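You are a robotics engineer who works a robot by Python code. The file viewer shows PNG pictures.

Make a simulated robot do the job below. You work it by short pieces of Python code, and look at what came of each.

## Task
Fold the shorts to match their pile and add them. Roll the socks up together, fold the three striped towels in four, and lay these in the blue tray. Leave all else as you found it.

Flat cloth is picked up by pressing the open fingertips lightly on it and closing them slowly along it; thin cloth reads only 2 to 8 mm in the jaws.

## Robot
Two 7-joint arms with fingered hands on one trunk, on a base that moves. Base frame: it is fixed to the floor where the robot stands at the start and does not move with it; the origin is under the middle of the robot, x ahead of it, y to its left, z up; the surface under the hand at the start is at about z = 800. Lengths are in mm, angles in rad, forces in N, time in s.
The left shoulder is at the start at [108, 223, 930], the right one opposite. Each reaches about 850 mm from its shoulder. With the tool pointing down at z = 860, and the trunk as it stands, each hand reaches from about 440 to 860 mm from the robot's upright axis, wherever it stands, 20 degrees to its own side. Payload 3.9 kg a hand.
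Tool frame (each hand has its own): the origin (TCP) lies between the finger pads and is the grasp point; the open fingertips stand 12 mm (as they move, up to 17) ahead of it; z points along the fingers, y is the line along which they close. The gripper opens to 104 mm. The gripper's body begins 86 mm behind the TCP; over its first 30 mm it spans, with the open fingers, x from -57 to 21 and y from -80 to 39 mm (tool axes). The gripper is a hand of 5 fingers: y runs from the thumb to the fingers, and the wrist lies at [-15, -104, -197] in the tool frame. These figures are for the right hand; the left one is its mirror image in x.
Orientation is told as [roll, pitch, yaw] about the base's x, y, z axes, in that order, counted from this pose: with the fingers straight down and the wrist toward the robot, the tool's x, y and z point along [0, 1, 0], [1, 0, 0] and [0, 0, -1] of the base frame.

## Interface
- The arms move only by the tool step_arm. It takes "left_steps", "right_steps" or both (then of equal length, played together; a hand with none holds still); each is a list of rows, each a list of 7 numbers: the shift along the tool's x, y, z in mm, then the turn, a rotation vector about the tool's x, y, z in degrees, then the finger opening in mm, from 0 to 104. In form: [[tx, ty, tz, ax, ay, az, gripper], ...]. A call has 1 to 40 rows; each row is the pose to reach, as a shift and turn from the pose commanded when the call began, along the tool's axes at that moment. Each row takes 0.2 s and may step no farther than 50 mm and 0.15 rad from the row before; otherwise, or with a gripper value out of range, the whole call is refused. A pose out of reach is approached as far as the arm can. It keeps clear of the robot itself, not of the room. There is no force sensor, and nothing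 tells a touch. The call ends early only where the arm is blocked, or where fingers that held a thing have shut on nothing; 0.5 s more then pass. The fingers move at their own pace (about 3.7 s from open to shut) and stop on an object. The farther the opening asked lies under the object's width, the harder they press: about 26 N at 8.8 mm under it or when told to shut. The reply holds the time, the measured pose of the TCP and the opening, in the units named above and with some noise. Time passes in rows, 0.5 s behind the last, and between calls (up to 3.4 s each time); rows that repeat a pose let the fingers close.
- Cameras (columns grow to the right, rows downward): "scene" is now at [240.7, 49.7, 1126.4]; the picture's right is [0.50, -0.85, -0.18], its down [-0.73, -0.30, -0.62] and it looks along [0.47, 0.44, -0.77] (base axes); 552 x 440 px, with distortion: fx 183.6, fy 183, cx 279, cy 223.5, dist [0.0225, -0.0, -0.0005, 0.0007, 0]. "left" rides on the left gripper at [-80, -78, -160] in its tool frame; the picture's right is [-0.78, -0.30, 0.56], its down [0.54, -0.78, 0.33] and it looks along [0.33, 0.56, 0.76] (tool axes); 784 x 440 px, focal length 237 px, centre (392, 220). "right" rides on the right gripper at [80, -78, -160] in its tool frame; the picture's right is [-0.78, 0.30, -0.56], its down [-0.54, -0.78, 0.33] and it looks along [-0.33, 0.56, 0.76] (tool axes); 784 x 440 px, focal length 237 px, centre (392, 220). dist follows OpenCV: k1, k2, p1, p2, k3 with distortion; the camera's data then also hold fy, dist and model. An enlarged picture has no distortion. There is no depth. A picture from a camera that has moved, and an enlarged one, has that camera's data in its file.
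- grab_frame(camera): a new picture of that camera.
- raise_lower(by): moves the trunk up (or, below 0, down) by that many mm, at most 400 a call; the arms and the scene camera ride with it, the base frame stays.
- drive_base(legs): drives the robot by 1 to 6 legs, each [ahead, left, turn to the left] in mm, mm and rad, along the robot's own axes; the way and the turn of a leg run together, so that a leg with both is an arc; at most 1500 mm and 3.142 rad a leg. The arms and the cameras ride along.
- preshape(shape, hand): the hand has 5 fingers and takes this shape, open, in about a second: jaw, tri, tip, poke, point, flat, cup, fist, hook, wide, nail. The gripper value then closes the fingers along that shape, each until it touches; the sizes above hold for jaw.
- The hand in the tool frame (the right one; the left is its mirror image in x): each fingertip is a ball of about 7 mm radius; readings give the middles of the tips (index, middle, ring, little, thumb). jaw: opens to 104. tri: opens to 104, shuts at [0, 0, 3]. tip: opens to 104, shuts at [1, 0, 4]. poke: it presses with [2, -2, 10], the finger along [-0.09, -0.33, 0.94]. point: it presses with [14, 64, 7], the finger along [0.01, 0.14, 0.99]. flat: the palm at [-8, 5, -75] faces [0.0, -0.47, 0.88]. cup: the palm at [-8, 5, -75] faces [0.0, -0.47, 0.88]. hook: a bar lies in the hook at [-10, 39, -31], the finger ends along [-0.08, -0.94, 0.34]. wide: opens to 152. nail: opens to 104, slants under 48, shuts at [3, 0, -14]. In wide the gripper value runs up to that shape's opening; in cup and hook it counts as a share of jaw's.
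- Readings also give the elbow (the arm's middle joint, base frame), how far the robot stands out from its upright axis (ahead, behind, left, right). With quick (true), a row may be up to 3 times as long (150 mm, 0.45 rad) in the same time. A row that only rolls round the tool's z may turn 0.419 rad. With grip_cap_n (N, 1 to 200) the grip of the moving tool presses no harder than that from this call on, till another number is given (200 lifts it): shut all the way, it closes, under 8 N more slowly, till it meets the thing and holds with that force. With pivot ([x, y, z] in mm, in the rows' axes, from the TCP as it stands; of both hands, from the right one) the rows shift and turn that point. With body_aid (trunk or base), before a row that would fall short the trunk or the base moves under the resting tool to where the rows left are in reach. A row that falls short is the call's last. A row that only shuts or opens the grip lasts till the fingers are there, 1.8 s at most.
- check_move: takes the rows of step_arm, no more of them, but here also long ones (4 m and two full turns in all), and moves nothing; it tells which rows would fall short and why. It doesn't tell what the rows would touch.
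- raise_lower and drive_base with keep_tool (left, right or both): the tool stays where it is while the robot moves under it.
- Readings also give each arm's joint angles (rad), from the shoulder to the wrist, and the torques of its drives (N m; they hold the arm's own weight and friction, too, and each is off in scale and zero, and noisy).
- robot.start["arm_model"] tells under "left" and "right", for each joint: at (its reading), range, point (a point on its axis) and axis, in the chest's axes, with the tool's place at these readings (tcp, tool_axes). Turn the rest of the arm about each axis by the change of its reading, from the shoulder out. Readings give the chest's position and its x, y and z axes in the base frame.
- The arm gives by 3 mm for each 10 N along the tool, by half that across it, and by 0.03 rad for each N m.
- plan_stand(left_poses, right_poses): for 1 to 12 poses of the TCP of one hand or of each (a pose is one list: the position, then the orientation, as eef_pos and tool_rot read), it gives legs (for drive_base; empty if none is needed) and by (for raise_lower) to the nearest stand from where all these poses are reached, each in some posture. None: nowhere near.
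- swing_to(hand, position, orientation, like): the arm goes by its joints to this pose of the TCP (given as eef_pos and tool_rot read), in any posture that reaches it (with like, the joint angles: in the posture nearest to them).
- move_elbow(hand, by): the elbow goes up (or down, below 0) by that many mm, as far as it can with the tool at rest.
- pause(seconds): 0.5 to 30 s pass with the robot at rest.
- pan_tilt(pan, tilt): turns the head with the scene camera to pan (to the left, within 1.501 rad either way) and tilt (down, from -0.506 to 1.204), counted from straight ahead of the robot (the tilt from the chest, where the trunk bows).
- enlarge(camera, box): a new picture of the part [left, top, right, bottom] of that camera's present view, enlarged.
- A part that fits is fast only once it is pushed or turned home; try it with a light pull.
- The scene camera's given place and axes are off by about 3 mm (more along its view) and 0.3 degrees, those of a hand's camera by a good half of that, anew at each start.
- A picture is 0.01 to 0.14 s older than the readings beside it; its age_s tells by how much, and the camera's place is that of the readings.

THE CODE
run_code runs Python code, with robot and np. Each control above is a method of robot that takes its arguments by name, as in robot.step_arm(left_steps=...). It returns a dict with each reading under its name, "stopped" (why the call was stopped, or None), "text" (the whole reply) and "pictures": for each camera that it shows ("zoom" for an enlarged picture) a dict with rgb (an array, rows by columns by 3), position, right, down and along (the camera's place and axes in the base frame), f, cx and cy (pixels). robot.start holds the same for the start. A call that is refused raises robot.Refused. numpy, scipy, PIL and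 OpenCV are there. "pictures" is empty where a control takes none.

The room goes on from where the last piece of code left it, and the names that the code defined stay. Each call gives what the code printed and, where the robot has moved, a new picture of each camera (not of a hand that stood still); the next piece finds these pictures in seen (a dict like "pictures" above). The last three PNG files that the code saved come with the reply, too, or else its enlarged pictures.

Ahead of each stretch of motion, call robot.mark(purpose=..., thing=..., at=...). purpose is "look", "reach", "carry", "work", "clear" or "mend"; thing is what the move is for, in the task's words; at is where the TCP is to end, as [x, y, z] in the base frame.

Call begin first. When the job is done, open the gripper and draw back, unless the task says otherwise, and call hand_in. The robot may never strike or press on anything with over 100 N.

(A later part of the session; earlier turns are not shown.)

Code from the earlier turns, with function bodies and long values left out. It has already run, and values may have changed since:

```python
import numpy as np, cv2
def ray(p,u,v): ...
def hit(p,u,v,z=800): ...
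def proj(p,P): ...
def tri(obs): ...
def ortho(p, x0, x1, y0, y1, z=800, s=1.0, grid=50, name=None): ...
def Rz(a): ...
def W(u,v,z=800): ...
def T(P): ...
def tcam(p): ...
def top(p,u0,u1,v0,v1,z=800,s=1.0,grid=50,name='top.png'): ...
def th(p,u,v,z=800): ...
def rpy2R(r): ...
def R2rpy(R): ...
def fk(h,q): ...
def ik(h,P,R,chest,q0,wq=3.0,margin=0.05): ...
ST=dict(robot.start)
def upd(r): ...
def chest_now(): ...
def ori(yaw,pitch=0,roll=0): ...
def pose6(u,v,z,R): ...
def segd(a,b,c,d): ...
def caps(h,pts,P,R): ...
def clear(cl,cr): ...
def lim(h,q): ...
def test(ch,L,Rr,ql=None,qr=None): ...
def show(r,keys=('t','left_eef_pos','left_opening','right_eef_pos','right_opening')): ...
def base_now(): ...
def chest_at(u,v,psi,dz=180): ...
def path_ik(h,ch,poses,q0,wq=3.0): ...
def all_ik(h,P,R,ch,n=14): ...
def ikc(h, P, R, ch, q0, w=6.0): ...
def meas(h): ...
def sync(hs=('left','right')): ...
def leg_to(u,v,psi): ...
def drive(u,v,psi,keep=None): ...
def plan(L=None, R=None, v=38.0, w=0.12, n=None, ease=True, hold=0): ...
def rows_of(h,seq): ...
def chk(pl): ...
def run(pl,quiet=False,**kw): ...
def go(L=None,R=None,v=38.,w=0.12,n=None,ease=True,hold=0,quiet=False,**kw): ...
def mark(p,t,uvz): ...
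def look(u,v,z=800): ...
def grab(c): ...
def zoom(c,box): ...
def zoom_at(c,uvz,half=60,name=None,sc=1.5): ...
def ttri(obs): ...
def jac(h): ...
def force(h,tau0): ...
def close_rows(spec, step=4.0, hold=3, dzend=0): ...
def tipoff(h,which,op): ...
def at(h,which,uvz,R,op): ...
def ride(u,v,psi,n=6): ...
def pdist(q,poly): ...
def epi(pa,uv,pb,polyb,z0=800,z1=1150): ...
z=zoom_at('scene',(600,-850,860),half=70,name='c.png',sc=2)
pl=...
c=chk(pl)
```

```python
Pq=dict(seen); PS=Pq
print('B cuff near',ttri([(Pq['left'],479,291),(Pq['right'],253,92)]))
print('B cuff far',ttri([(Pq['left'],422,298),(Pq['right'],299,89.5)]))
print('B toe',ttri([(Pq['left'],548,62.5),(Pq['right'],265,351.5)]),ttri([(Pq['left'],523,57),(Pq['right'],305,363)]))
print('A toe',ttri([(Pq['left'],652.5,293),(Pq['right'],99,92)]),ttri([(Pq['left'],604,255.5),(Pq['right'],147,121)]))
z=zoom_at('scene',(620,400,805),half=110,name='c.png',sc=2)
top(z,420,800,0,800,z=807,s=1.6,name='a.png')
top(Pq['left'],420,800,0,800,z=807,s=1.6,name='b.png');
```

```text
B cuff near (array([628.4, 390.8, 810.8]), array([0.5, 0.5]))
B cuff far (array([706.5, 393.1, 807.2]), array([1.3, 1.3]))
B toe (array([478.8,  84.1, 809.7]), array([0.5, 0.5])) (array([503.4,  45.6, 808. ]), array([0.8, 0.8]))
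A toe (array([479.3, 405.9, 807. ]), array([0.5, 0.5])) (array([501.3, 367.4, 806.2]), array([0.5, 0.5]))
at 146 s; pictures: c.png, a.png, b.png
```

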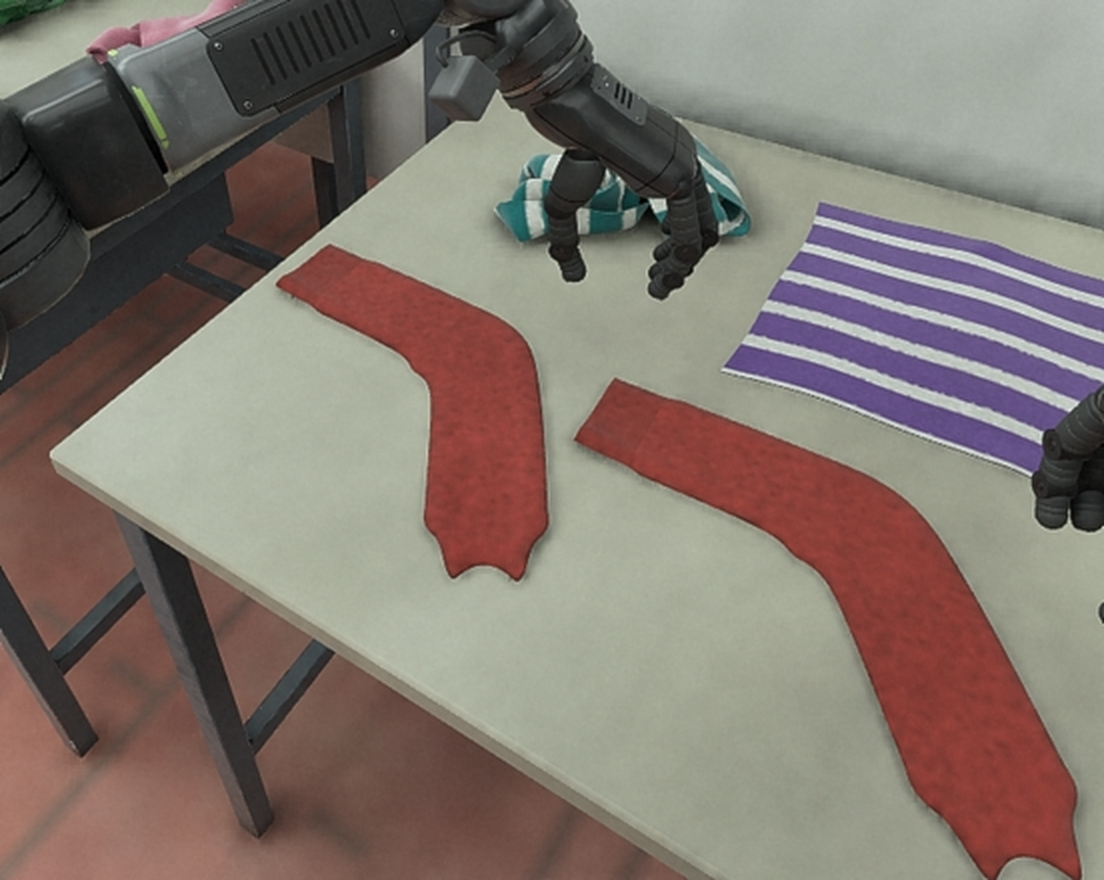

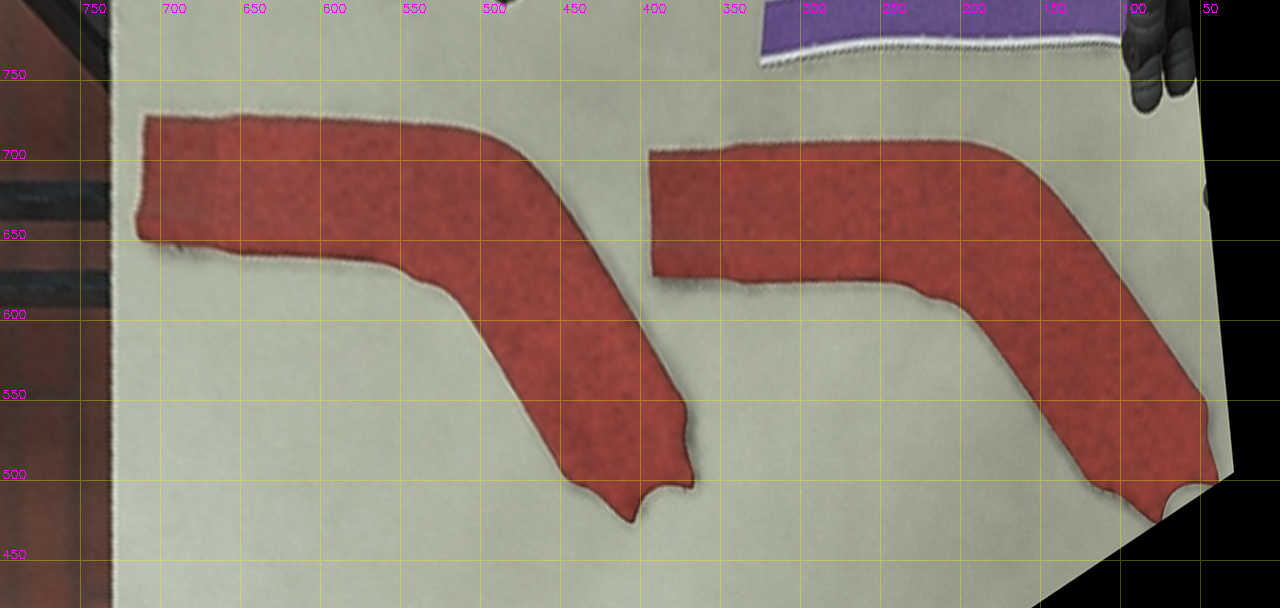

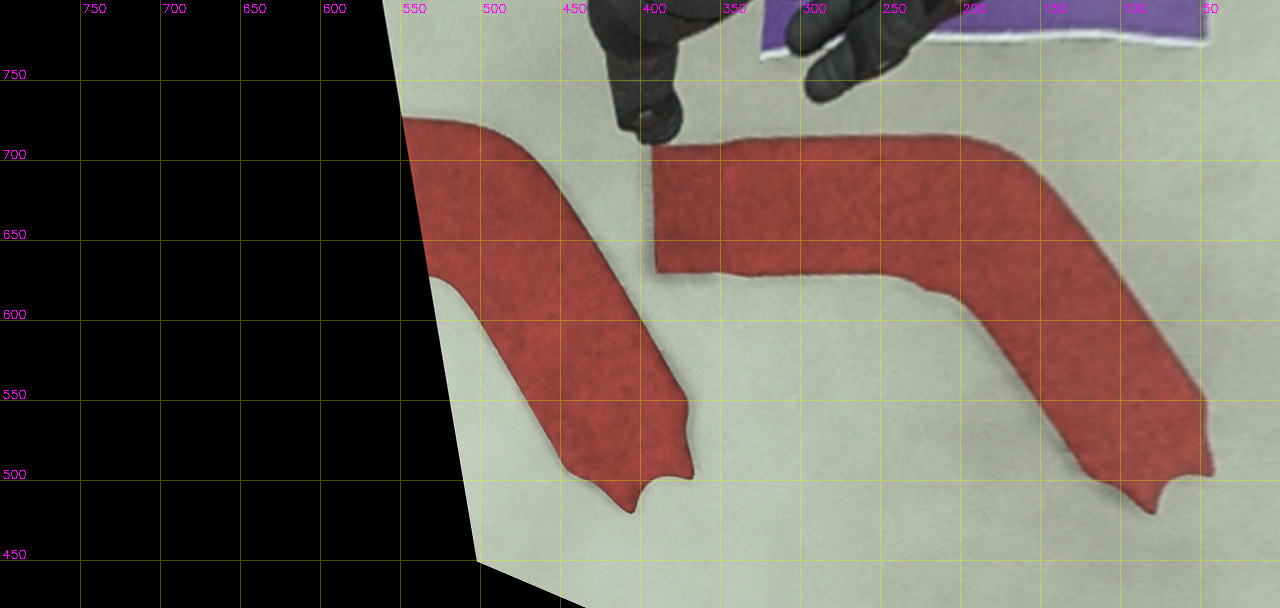

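```python
mark('reach','socks',(682,673,812))
drive(125,375,0)
look(620,400); sync()
RL=ori(-92,1.2); RR=ori(31,1.2)
pl=plan(L=[((682,668,870),RL,40),((682,673,826),RL,40)],R=[((535,410,870),RR,40),((527.5,416,826),RR,40)],v=30)
c=chk(pl)
if 'short' not in c['text']:
    run(pl)
    tau={h:np.array(ST[h+'_joint torques']) for h in('left','right')}
    go(L=[((682,673,810.5),)],R=[((527.5,416,810.5),)],v=7)
    for h in tau: print(h,force(h,tau[h]))
```

```text
t=147.7 | L [696.7 599.1 958.7] op 40.1 | R [615.7 318.6 959.4] op 40.5
base [124.7 374.5   0. ]
CHECK: every row is in reach
left fingertips at the last pose, as now bent (base frame): [[372.0, 858.0, 822.0], [388.0, 864.0, 822.0], [404.0, 868.0, 826.0], [419.0, 872.0, 839.0], [358.0, 911.0, 822.0]]
right fingertips at the last pose, as now bent (base frame): [[336.0, 614.0, 823.0], [349.0, 603.0, 823.0], [363.0, 594.0, 826.0], [377.0, 586.0, 839.0], [308.0, 565.0, 822.0]]
t=151.9 | L [683.  673.  825.7] op 40.1 | R [527.8 415.8 826.3] op 40.5
    left meas-cmd [ 1.   0.  -0.3] rot [-0.  -0.   0.1] q [1.269, 0.71, -1.194, 0.873, 1.944, -1.454, -1.552] elbow [ 398.9  796.7 1052. ]
    right meas-cmd [ 0.3 -0.2  0.3] rot [-0.1  0.2 -0.2] q [1.243, 0.398, -1.56, 2.033, 0.579, -1.309, 1.164] elbow [ 440.    42.8 1020. ]
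t=153.2 | L [682.8 672.8 813.5] op 40.3 | R [527.8 416.  812.8] op 40.3
    left meas-cmd [ 0.8 -0.2  3. ] rot [ 0.1 -0.1  0.2] q [1.25, 0.696, -1.19, 0.85, 1.937, -1.44, -1.576] elbow [ 399.6  793.1 1047. ]
    right meas-cmd [ 0.3 -0.   2.3] rot [-0.   0.2 -0.2] q [1.215, 0.396, -1.574, 2.012, 0.546, -1.285, 1.162] elbow [ 437.2   44.  1012. ]
left [-0.7  0.5  5.8]
right [ 1.  -0.1  4.6]
at 153 s; pictures: scene, right, left
```

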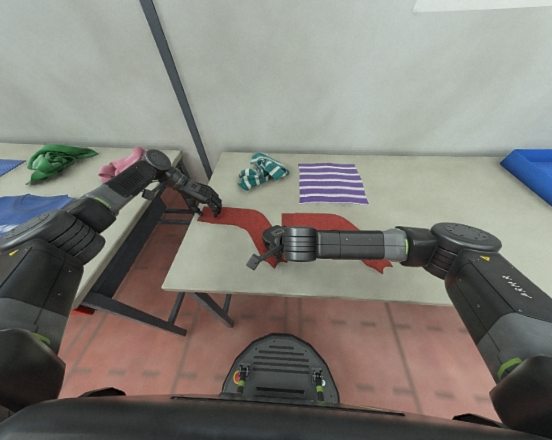

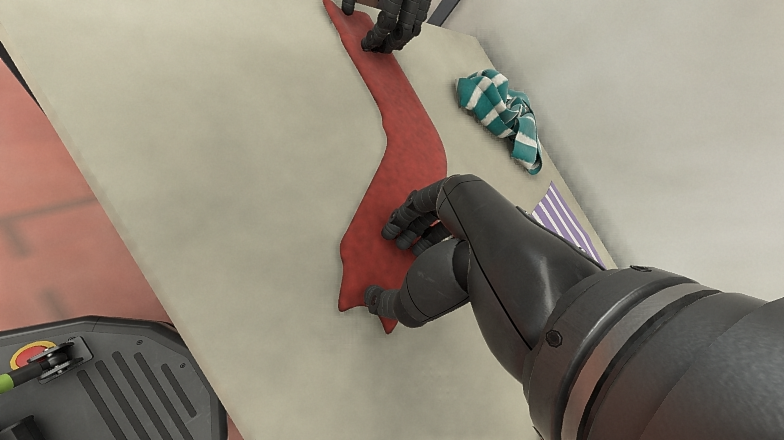

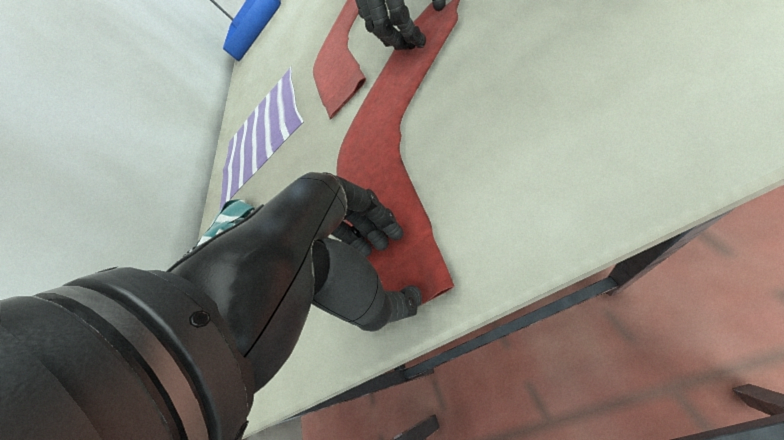

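```python
yl=T(RL[:,1]); yr=T(RR[:,1]); yl[2]=0; yr[2]=0
aL=np.array([682,673,810.]); aR=np.array([527.5,416,810.]); bL=aL+16*yl; bR=aR+16*yr
run(close_rows({'left':(aL,bL,RL),'right':(aR,bR,RR)},step=4))
mark('carry','socks',(660,338,820))
go(L=[((bL[0],bL[1],925),)],R=[((bR[0],bR[1],925),)],v=22)
z=zoom_at('scene',(620,500,850),half=80,name='c.png',sc=2)
```

```text
t=156.5 | L [682.3 656.6 812.9] op 3.8 | R [541.8 424.3 812.7] op 4.6
    left meas-cmd [ 0.8 -0.4  2.9] rot [-0.2 -0.1  0.1] q [1.243, 0.689, -1.185, 0.888, 1.93, -1.421, -1.536] elbow [ 400.1  791.8 1044. ]
    right meas-cmd [0.6 0.1 2.7] rot [ 0.2  0.  -0.2] q [1.236, 0.37, -1.578, 1.955, 0.565, -1.255, 1.148] elbow [ 442.6   51.5 1016. ]
t=158.6 | L [682.2 657.  925.3] op 0.8 | R [541.1 423.8 925.7] op 4.2
    left meas-cmd [ 0.8 -0.1  0.3] rot [-0.  -0.   0.1] q [1.415, 0.752, -1.166, 1.016, 1.951, -1.557, -1.354] elbow [ 400.4  808.  1091. ]
    right meas-cmd [-0.1 -0.4  0.7] rot [-0.1  0.2 -0.2] q [1.429, 0.361, -1.414, 2.049, 0.836, -1.433, 1.117] elbow [ 462.1   54.1 1076. ]
at 159 s; pictures: scene, right, left, c.png
```

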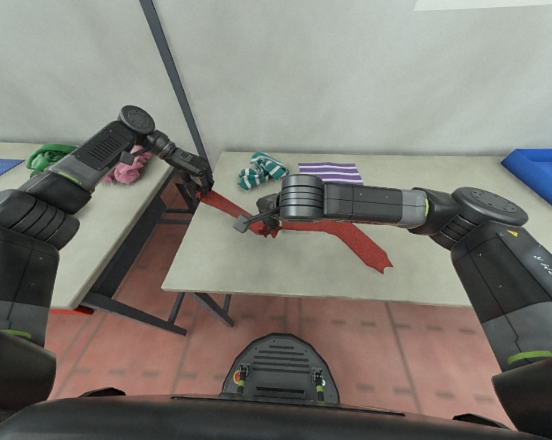

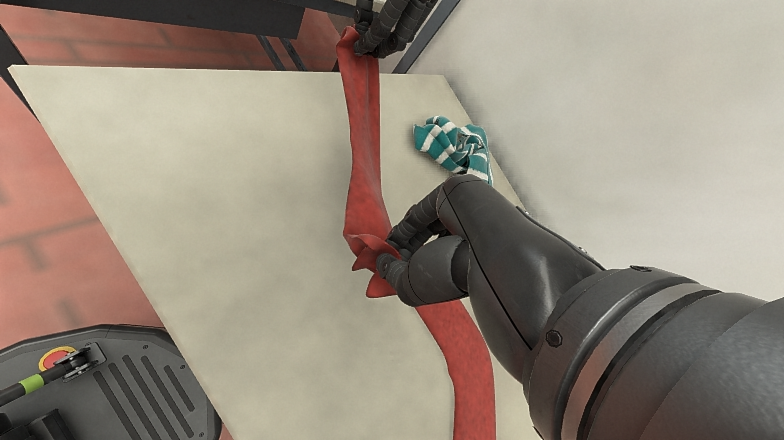

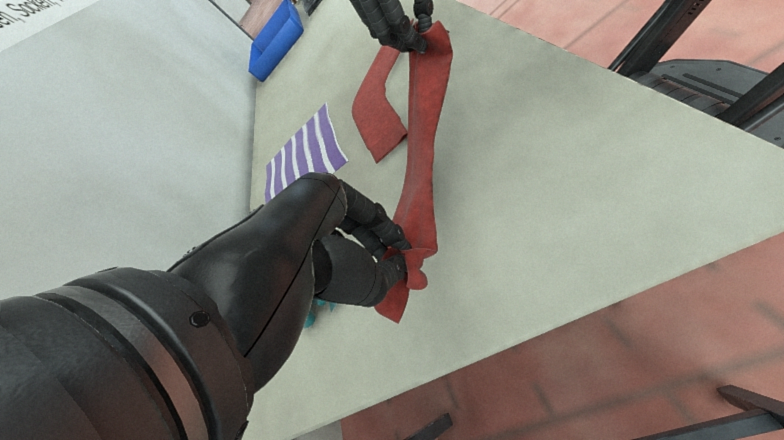

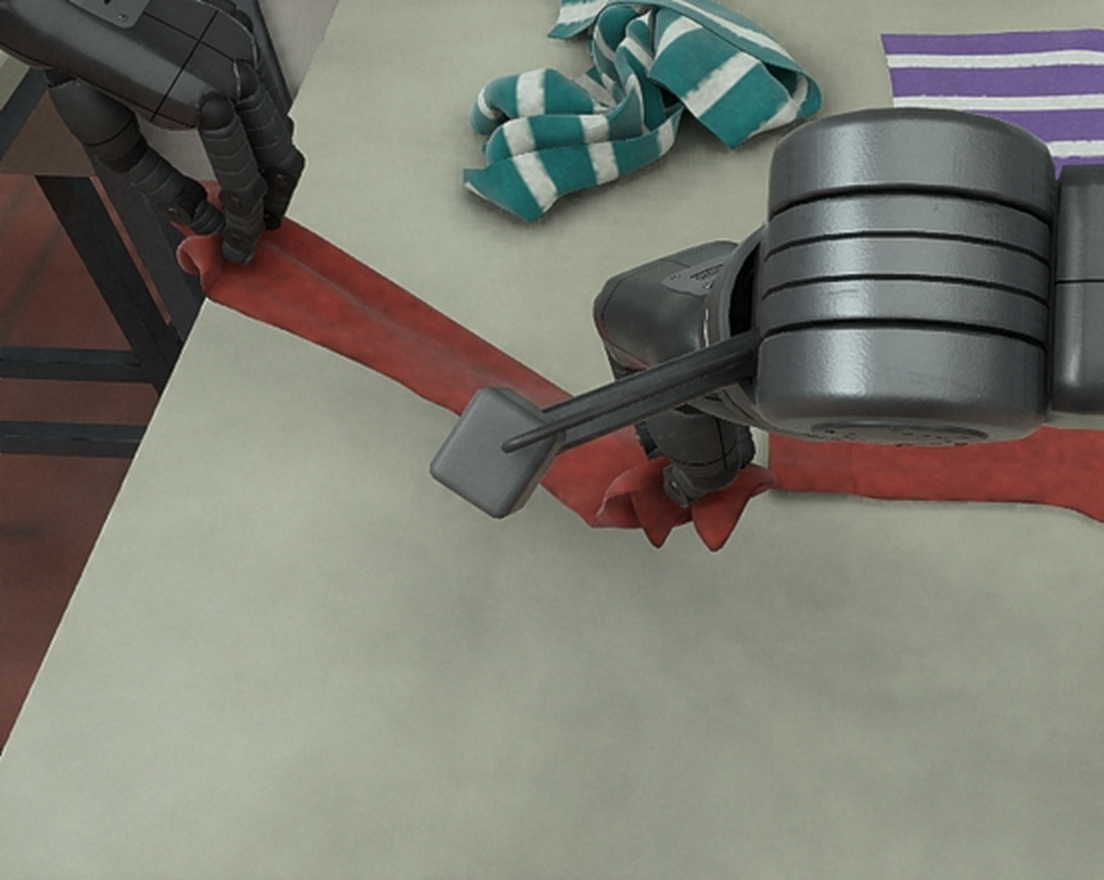

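```python
go(L=[((bL[0],bL[1],942),)],R=[((bR[0],bR[1],942),)],n=2,quiet=True)
drive(170,20,0)
look(620,200); sync()
RL=ori(-88.7,1.2); RR=ori(34.3,1.2)
n=np.array([0.88,-0.475,0]); fL=np.array([665,341,0.]); fR=np.array([539,102,0.])
def both(d,z): return ((tuple(fL+d*n+[0,0,z]),RL),(tuple(fR+d*n+[0,0,z]),RR))
a=both(88,928)
pl=plan(L=[a[0]],R=[a[1]],v=20)
c=chk(pl)
if 'short' not in c['text']: run(pl)
z=zoom_at('scene',(660,200,850),half=80,name='c.png',sc=2)
```

```text
t=163.5 | L [728.6 303.3 941.9] op 0.8 | R [587.2  71.  941.8] op 4.2
base [169.1  21.3   0.3]
CHECK: every row is in reach
left fingertips at the last pose, as now bent (base frame): [[565.0, 552.0, 924.0], [581.0, 562.0, 924.0], [594.0, 573.0, 927.0], [609.0, 578.0, 940.0], [568.0, 564.0, 928.0]]
right fingertips at the last pose, as now bent (base frame): [[551.0, 306.0, 925.0], [557.0, 294.0, 926.0], [570.0, 283.0, 927.0], [584.0, 276.0, 940.0], [544.0, 294.0, 928.0]]
t=166.1 | L [742.3 299.1 928. ] op 0.8 | R [616.5  60.2 927.5] op 4.2
    left meas-cmd [-0.1 -0.1  0. ] rot [-0.1 -0.2  0.2] q [1.424, 0.723, -1.155, 0.976, 1.93, -1.534, -1.318] elbow [ 452.8  447.5 1092. ]
    right meas-cmd [ 0.1 -0.  -0.5] rot [-0.2 -0.  -0.1] q [1.428, 0.403, -1.389, 1.972, 0.887, -1.34, 0.963] elbow [ 504.6 -311.9 1078. ]
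at 166 s; pictures: scene, right, left, c.png
```

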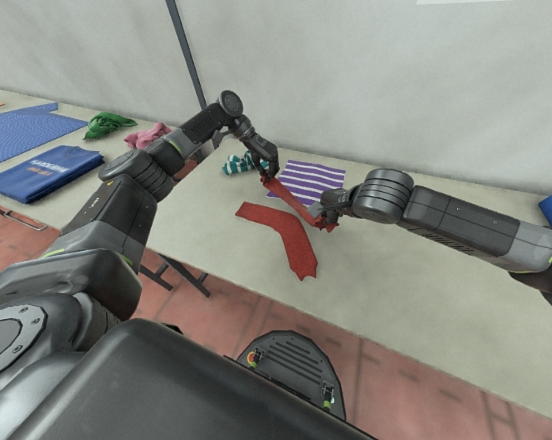

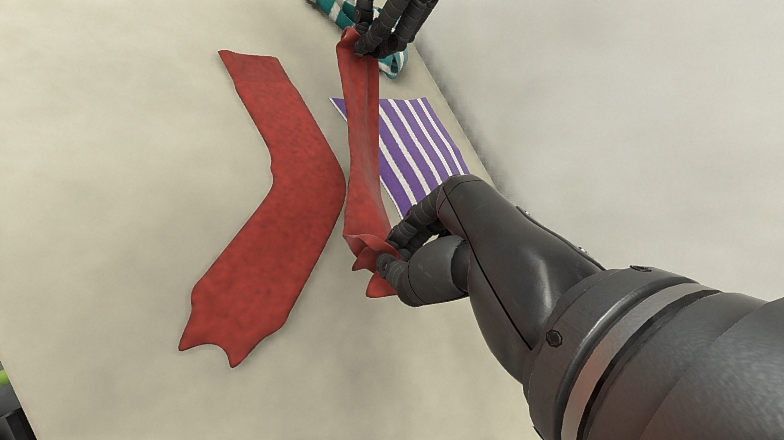

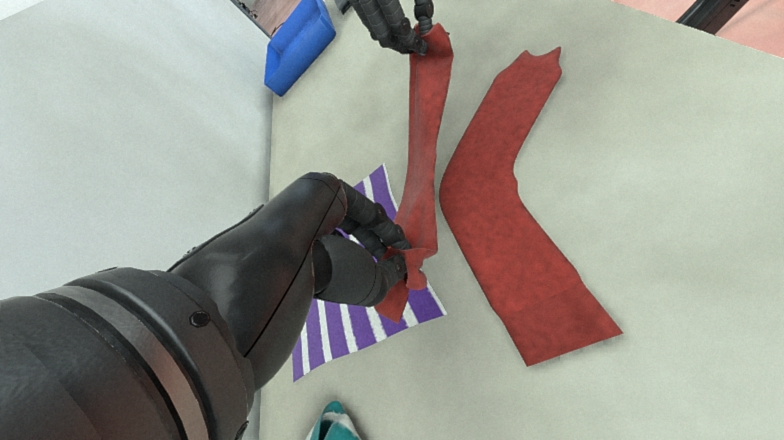

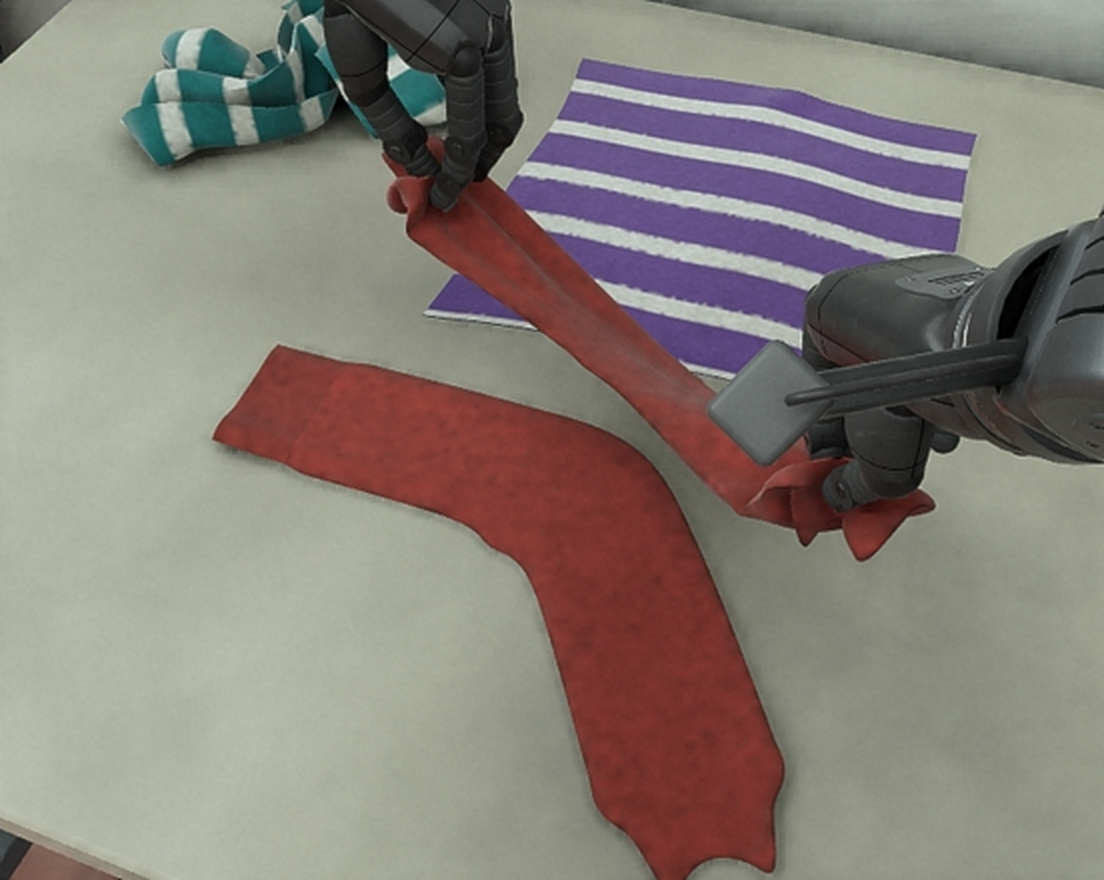

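```python
Pq=dict(seen)
nearS=np.array([(408,235),(500,300),(560,345),(610,385),(680,455),(735,510)])/2
farS=np.array([(490,180),(560,250),(620,312),(680,360),(720,395)])/2
for uv in[(344,90),(350,130),(351,170),(346,205)]: print('near',uv,epi(Pq['right'],uv,z,nearS))
for uv in[(379,90),(379,130),(380,170),(385,205)]: print('far',uv,epi(Pq['right'],uv,z,farS))
zoom_at('right',(680,180,880),half=150,name='a.png',sc=1.4);
zoom_at('left',(680,180,880),half=150,name='b.png',sc=1.4);
```

```text
near (344, 90) [(array([697., 249., 905.]), array([247., 148.]))]
near (350, 130) [(array([691., 209., 887.]), array([282., 174.]))]
near (351, 170) [(array([665., 162., 886.]), array([318., 206.]))]
near (346, 205) [(array([623., 122., 907.]), array([347., 234.]))]
far (379, 90) [(array([747., 246., 910.]), array([268., 113.]))]
far (379, 130) [(array([757., 216., 870.]), array([298., 143.]))]
far (380, 170) [(array([679., 144., 911.]), array([343., 182.]))]
far (385, 205) []
at 166 s; pictures: a.png, b.png
```

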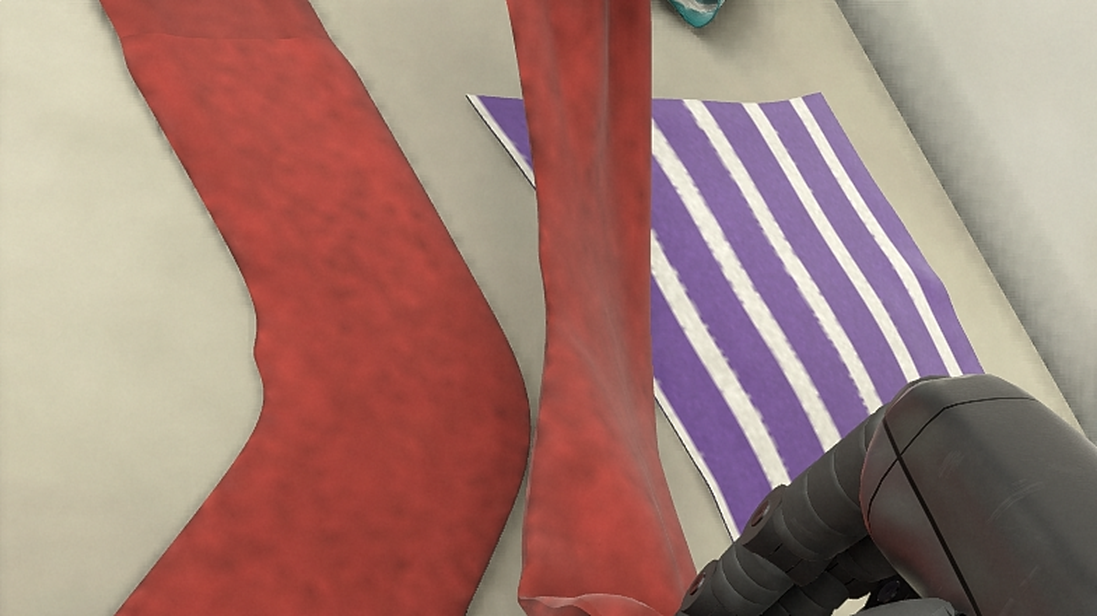

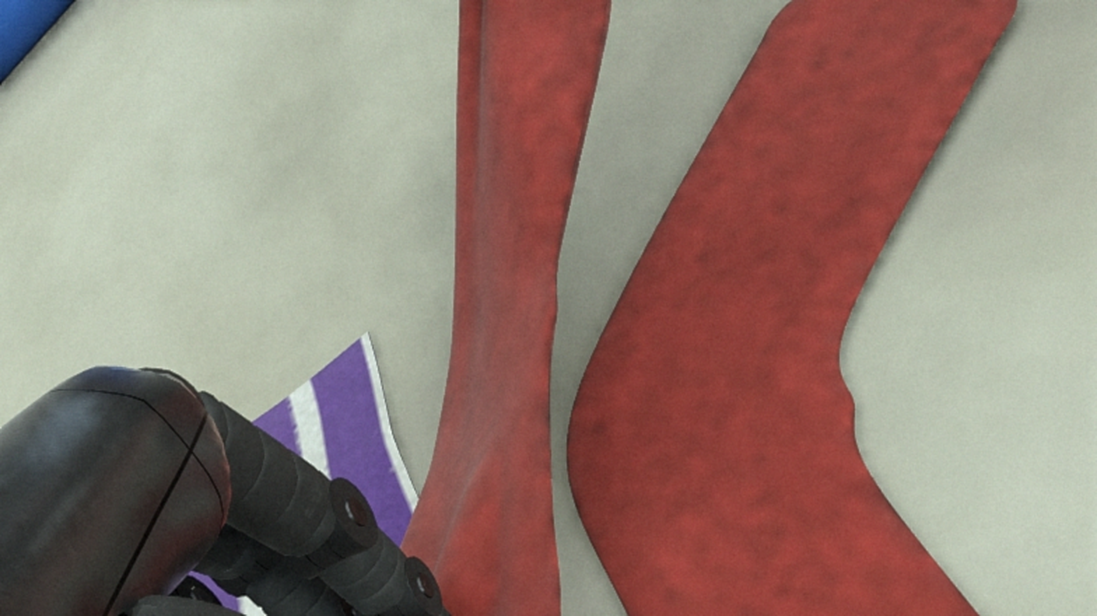

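```python
ws=[both(d,zz) for d,zz in[(72,916),(42,896),(14,860),(0,820)]]
go(L=[w[0] for w in ws],R=[w[1] for w in ws],v=16)
z=zoom_at('scene',(620,200,810),half=80,name='c.png',sc=2)
top(z,420,800,0,460,z=812,s=2,name='a.png');
```

```text
t=169.3 | L [664.8 340.8 819.8] op 0.8 | R [538.6 102.  820.3] op 4.2
    left meas-cmd [-0.2 -0.2 -0.2] rot [-0.1 -0.2  0.2] q [1.133, 0.969, -1.154, 1.265, 1.969, -1.326, -1.412] elbow [ 378.8  503.6 1050. ]
    right meas-cmd [-0.4  0.   0.3] rot [-0.1 -0.1 -0.2] q [1.211, 0.281, -1.592, 2.039, 0.524, -1.367, 1.201] elbow [ 492.6 -273.3 1007. ]
at 169 s; pictures: scene, right, left, c.png, a.png
```

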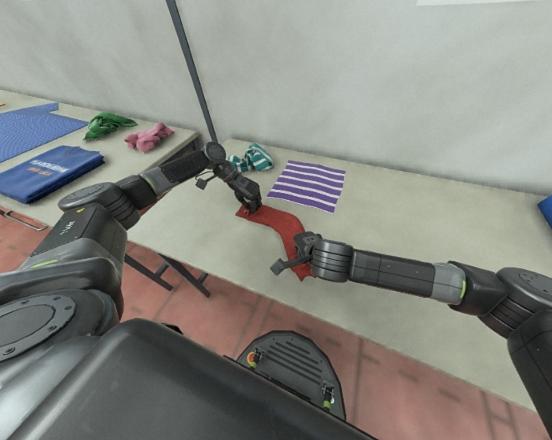

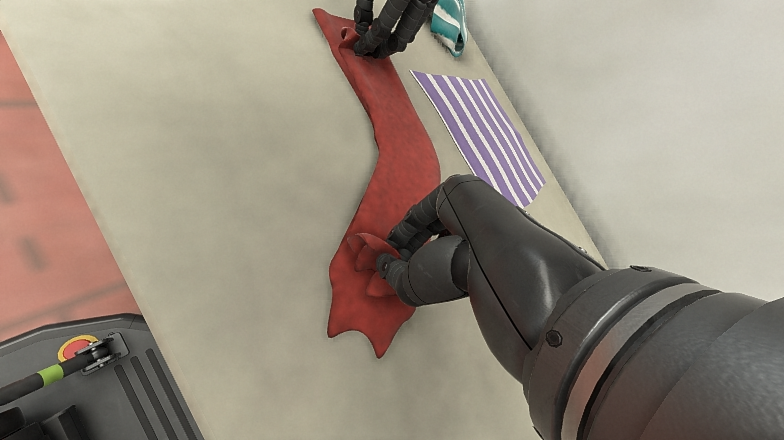

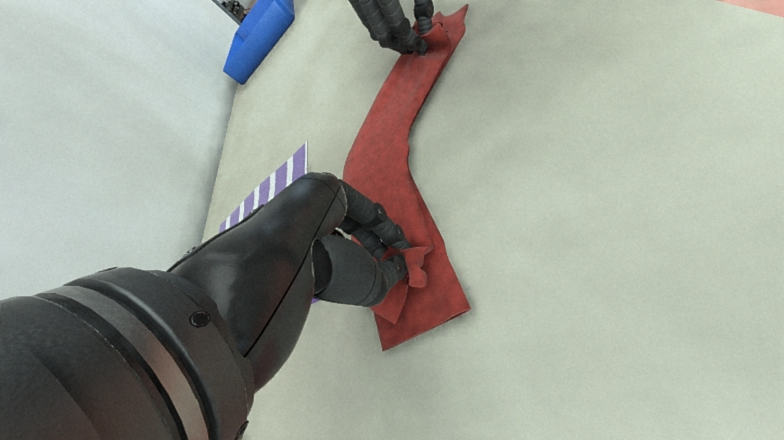

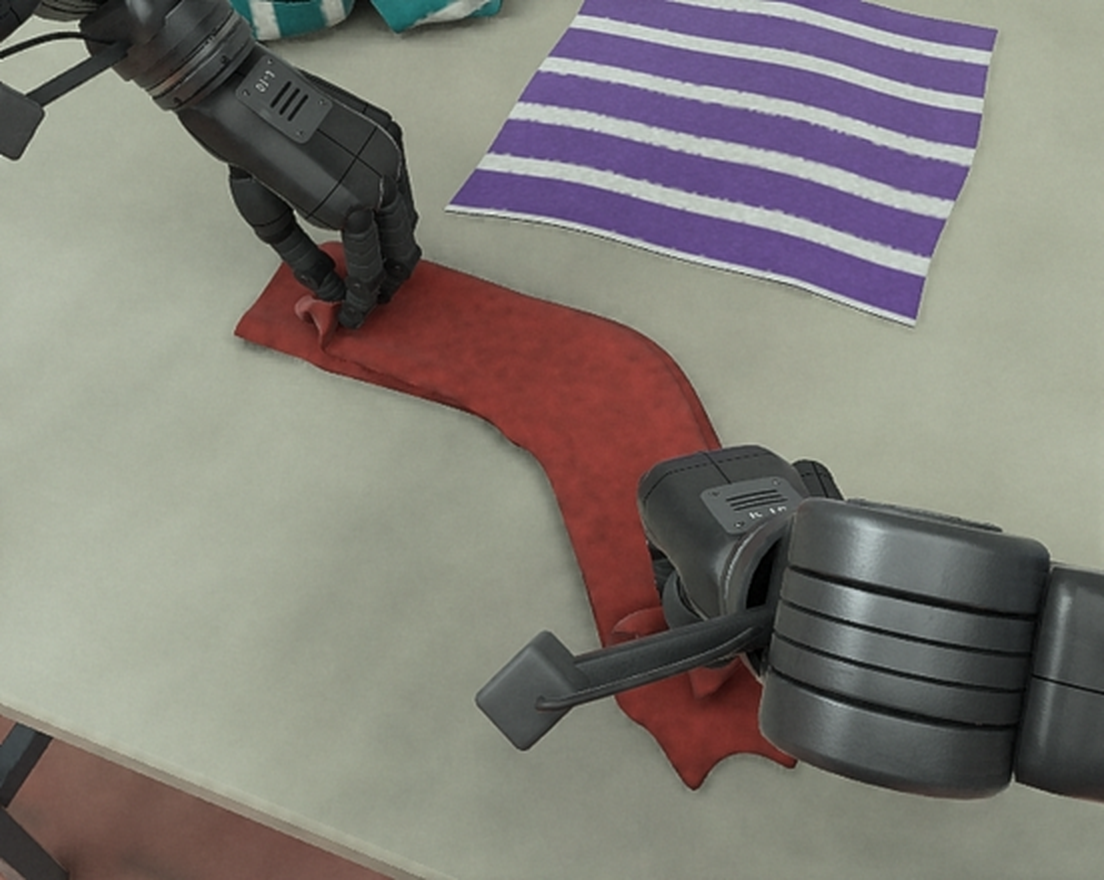

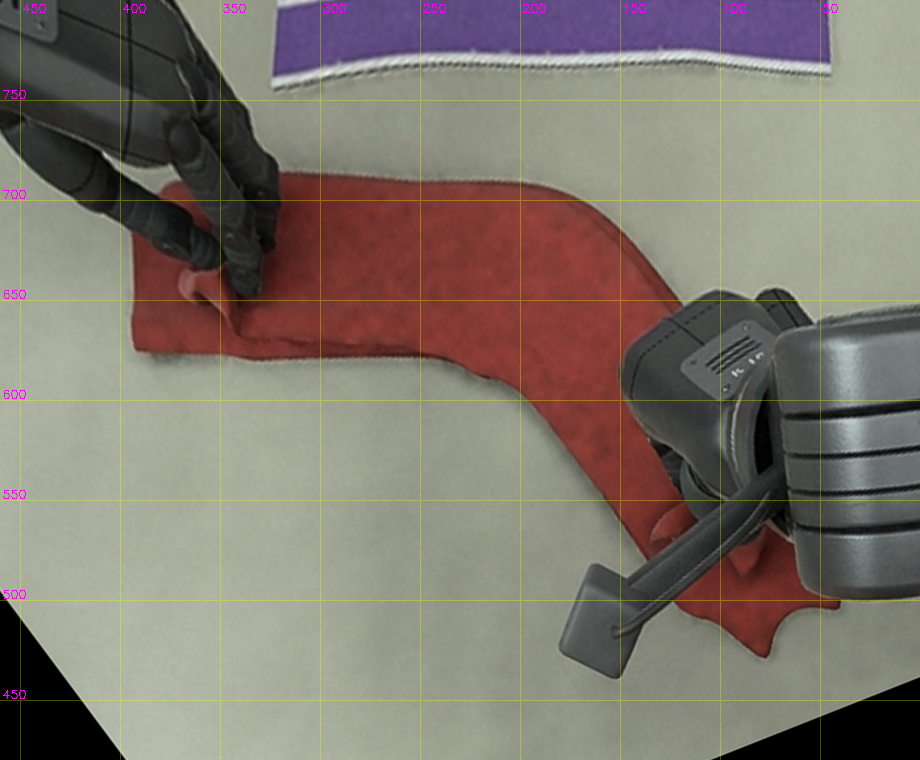

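```python
yl=T(RL[:,1]); yr=T(RR[:,1]); yl[2]=0; yr[2]=0
mark('clear','socks',(665,370,900))
fl=fL+[-3,0,0]
go(L=[(tuple(fl+[0,0,818]-4*yl),None,12),(tuple(fl+[0,0,818]-24*yl),None,50),(tuple(fl+[0,0,830]-32*yl),None,56),(tuple(fl+[-10,0,900]-40*yl),None,56)],
   R=[(tuple(fR+[0,0,818]-4*yr),None,12),(tuple(fR+[0,0,818]-24*yr),None,50),(tuple(fR+[0,0,830]-32*yr),None,56),(tuple(fR+[0,0,870]-40*yr),None,56)],v=6)
z=zoom_at('scene',(620,200,810),half=80,name='c.png',sc=2)
top(seen['left'] if False else grab('left'),420,800,0,460,z=812,s=2,name='a.png');
```

```text
t=174.3 | L [650.9 381.  899.7] op 55.9 | R [505.4  79.2 870.1] op 54.2
    left meas-cmd [-0.2  0.  -0.3] rot [-0.1 -0.2  0.2] q [1.25, 1.079, -1.115, 1.311, 2.021, -1.485, -1.372] elbow [ 360.4  524.3 1083. ]
    right meas-cmd [-0.6 -0.2  0.1] rot [-0.1 -0.1 -0.2] q [1.283, 0.323, -1.538, 2.238, 0.614, -1.515, 1.264] elbow [ 498.9 -286.7 1029. ]
at 174 s; pictures: scene, right, left, c.png, a.png
```

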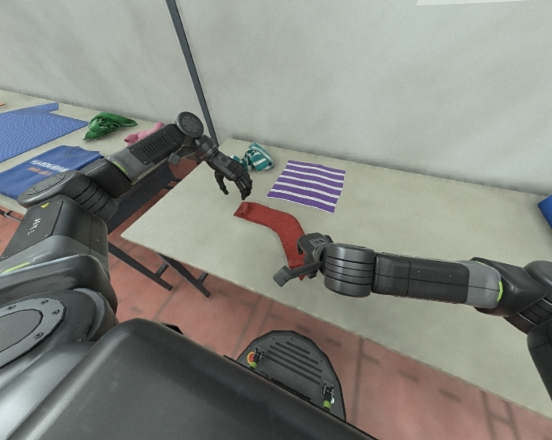

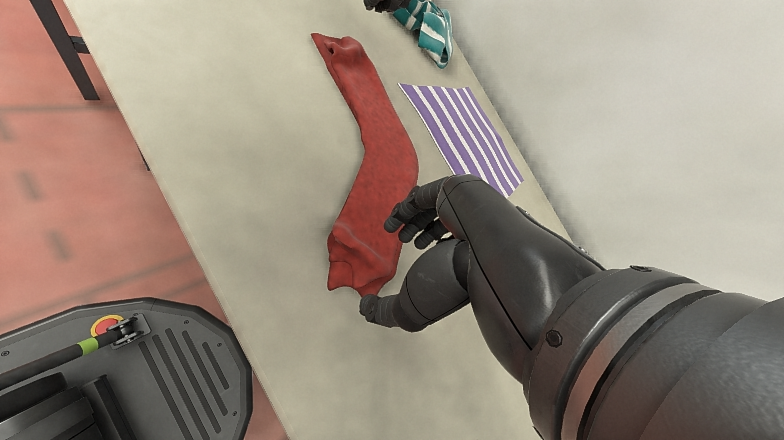

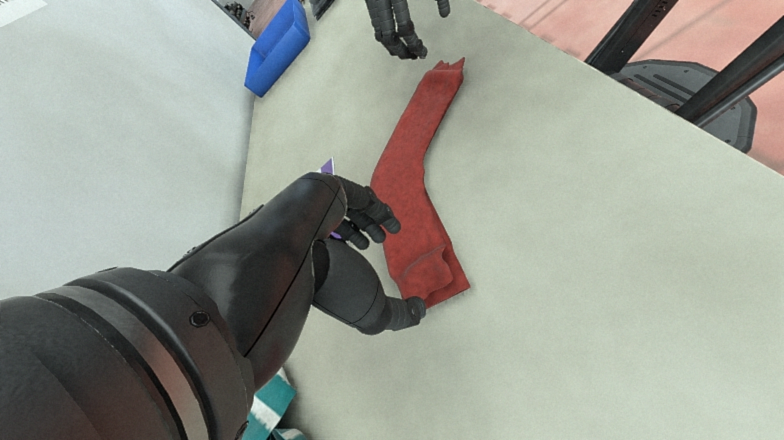

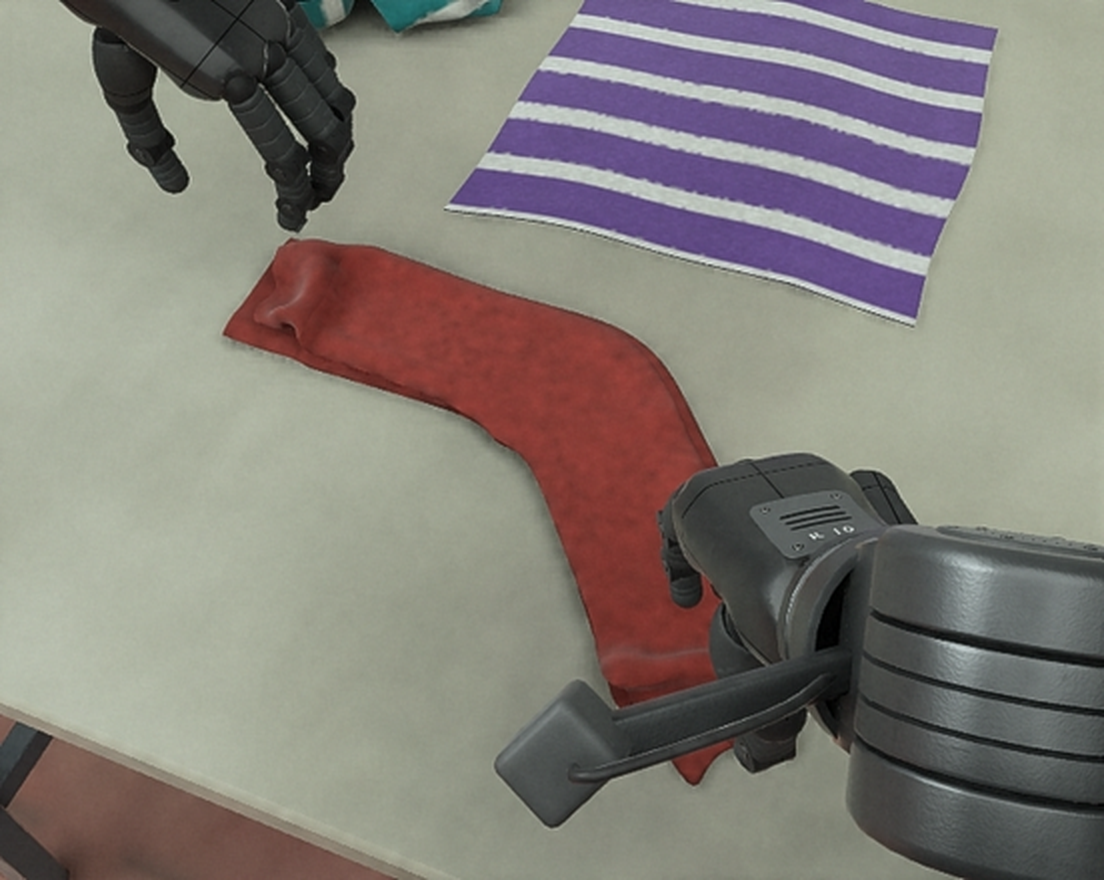

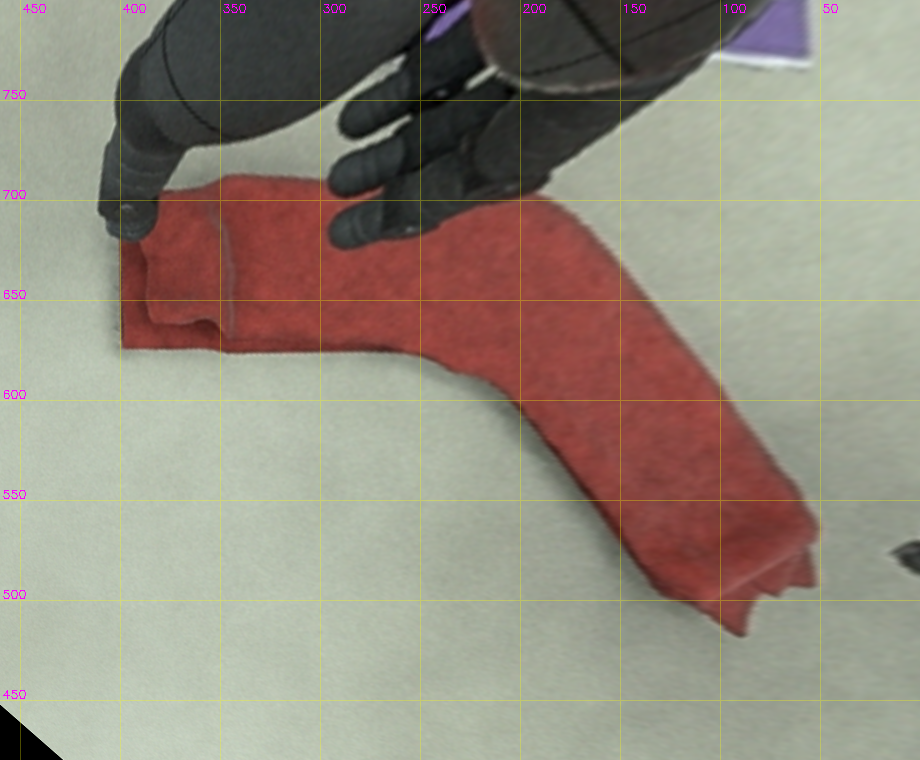

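```python
zr=zoom_at('right',(520,90,810),half=80,name='a.png',sc=1.4)
zl=zoom_at('left',(520,90,810),half=66,name='b.png',sc=1.4)
top(grab('right'),420,720,0,300,z=810,s=3,name='c.png');
```

```text
at 174 s; pictures: a.png, b.png, c.png
```

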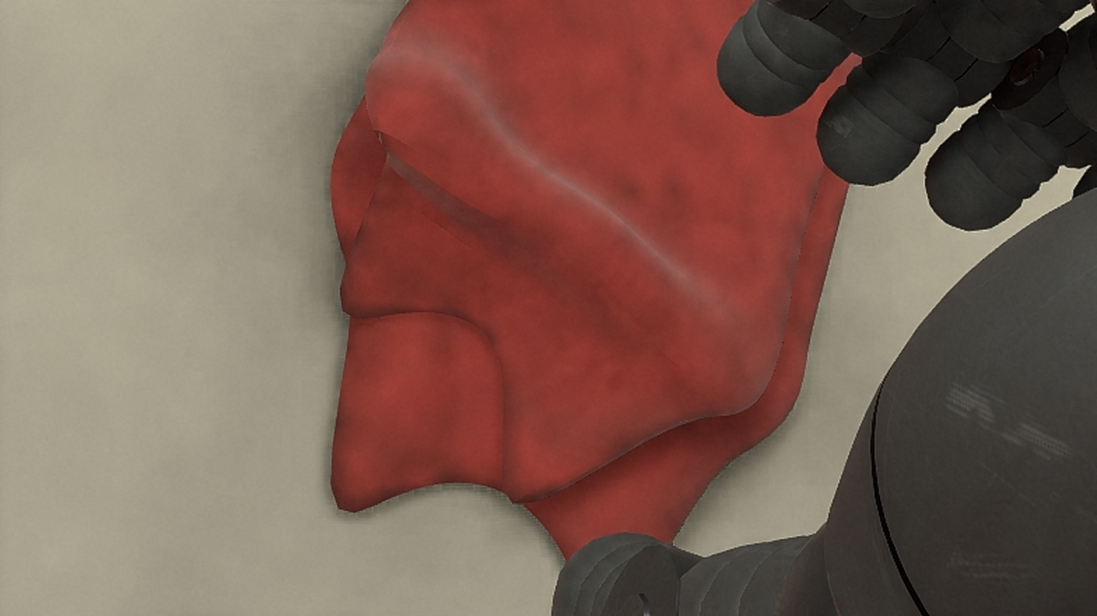

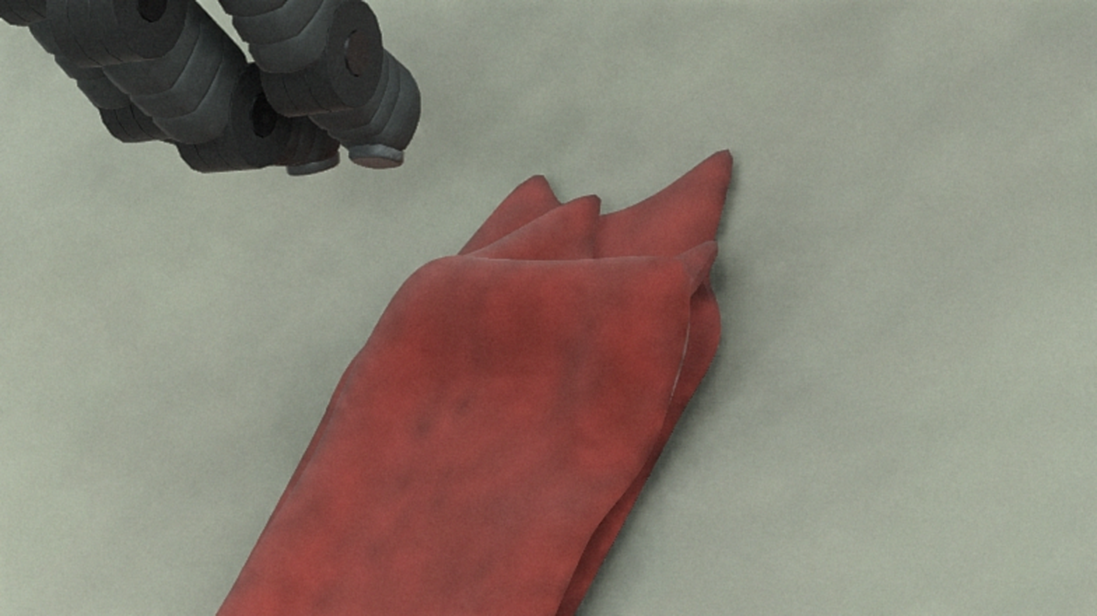

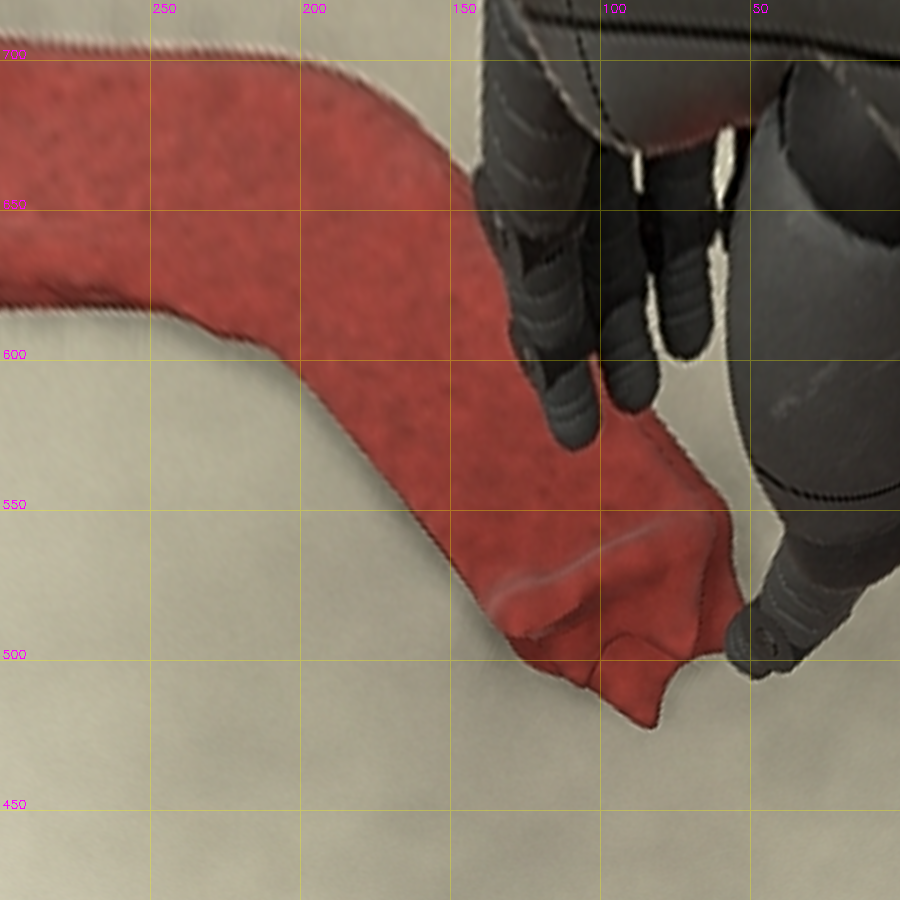

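```python
YW=37; e=np.array([np.cos(np.radians(YW)),np.sin(np.radians(YW)),0]); el_=np.array([-e[1],e[0],0]); N0=np.array([500,74,0.])+3*el_
def S_(x,z): return tuple(N0+x*e+[0,0,z])
RR=ori(YW,3.2)
mark('work','socks',S_(55,812))
pl=plan(R=[(S_(25,835),RR,62),(S_(26,810.5),RR,62)],v=12)
tau={h:np.array(ST[h+'_joint torques']) for h in('left','right')}
run(pl); print(force('right',tau['right']))
run(close_rows({'right':(S_(26,810.5),S_(52,810),RR)},step=4))
zr=zoom_at('right',S_(50,820),half=100,name='a.png',sc=1.4)
zl=zoom_at('left',S_(50,820),half=80,name='b.png',sc=1.4)
chk(plan(R=[(S_(62,830),ori(YW,-20)),(S_(100,838),ori(YW,-60))]));
```

```text
t=176.2 | L [650.6 381.  900.1] op 55.9 | R [518.5  91.9 813.5] op 61.5
    right meas-cmd [-0.4 -0.1  3. ] rot [-0.1  0.3 -0.1] q [1.178, 0.333, -1.625, 2.122, 0.449, -1.342, 1.204] elbow [ 483.4 -290.   998. ]
[ 0.1 -1.2  7.1]
t=180.8 | L [650.8 381.  899.8] op 55.9 | R [539.9 108.  813. ] op 9.2
    right meas-cmd [0.2 0.3 3. ] rot [ 0.4 -0.1  0. ] q [1.201, 0.291, -1.618, 2.033, 0.471, -1.297, 1.182] elbow [ 490.1 -276.6 1003. ]
CHECK: right hand would fall short: row 12 (row 12: joint 2 at its end (1 is at the shoulder); short by 5.0 mm and 0.052 rad; the last pose is in reach with the trunk moved by -150.0 mm; with body_aid the robot looks for a place from which the rows are in reach)
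right fingertips at the last pose, as now bent (base frame): [[477.0, 356.0, 824.0], [491.0, 347.0, 826.0], [505.0, 339.0, 831.0], [525.0, 341.0, 836.0], [478.0, 349.0, 842.0]]
at 181 s; pictures: scene, right, a.png, b.png
```

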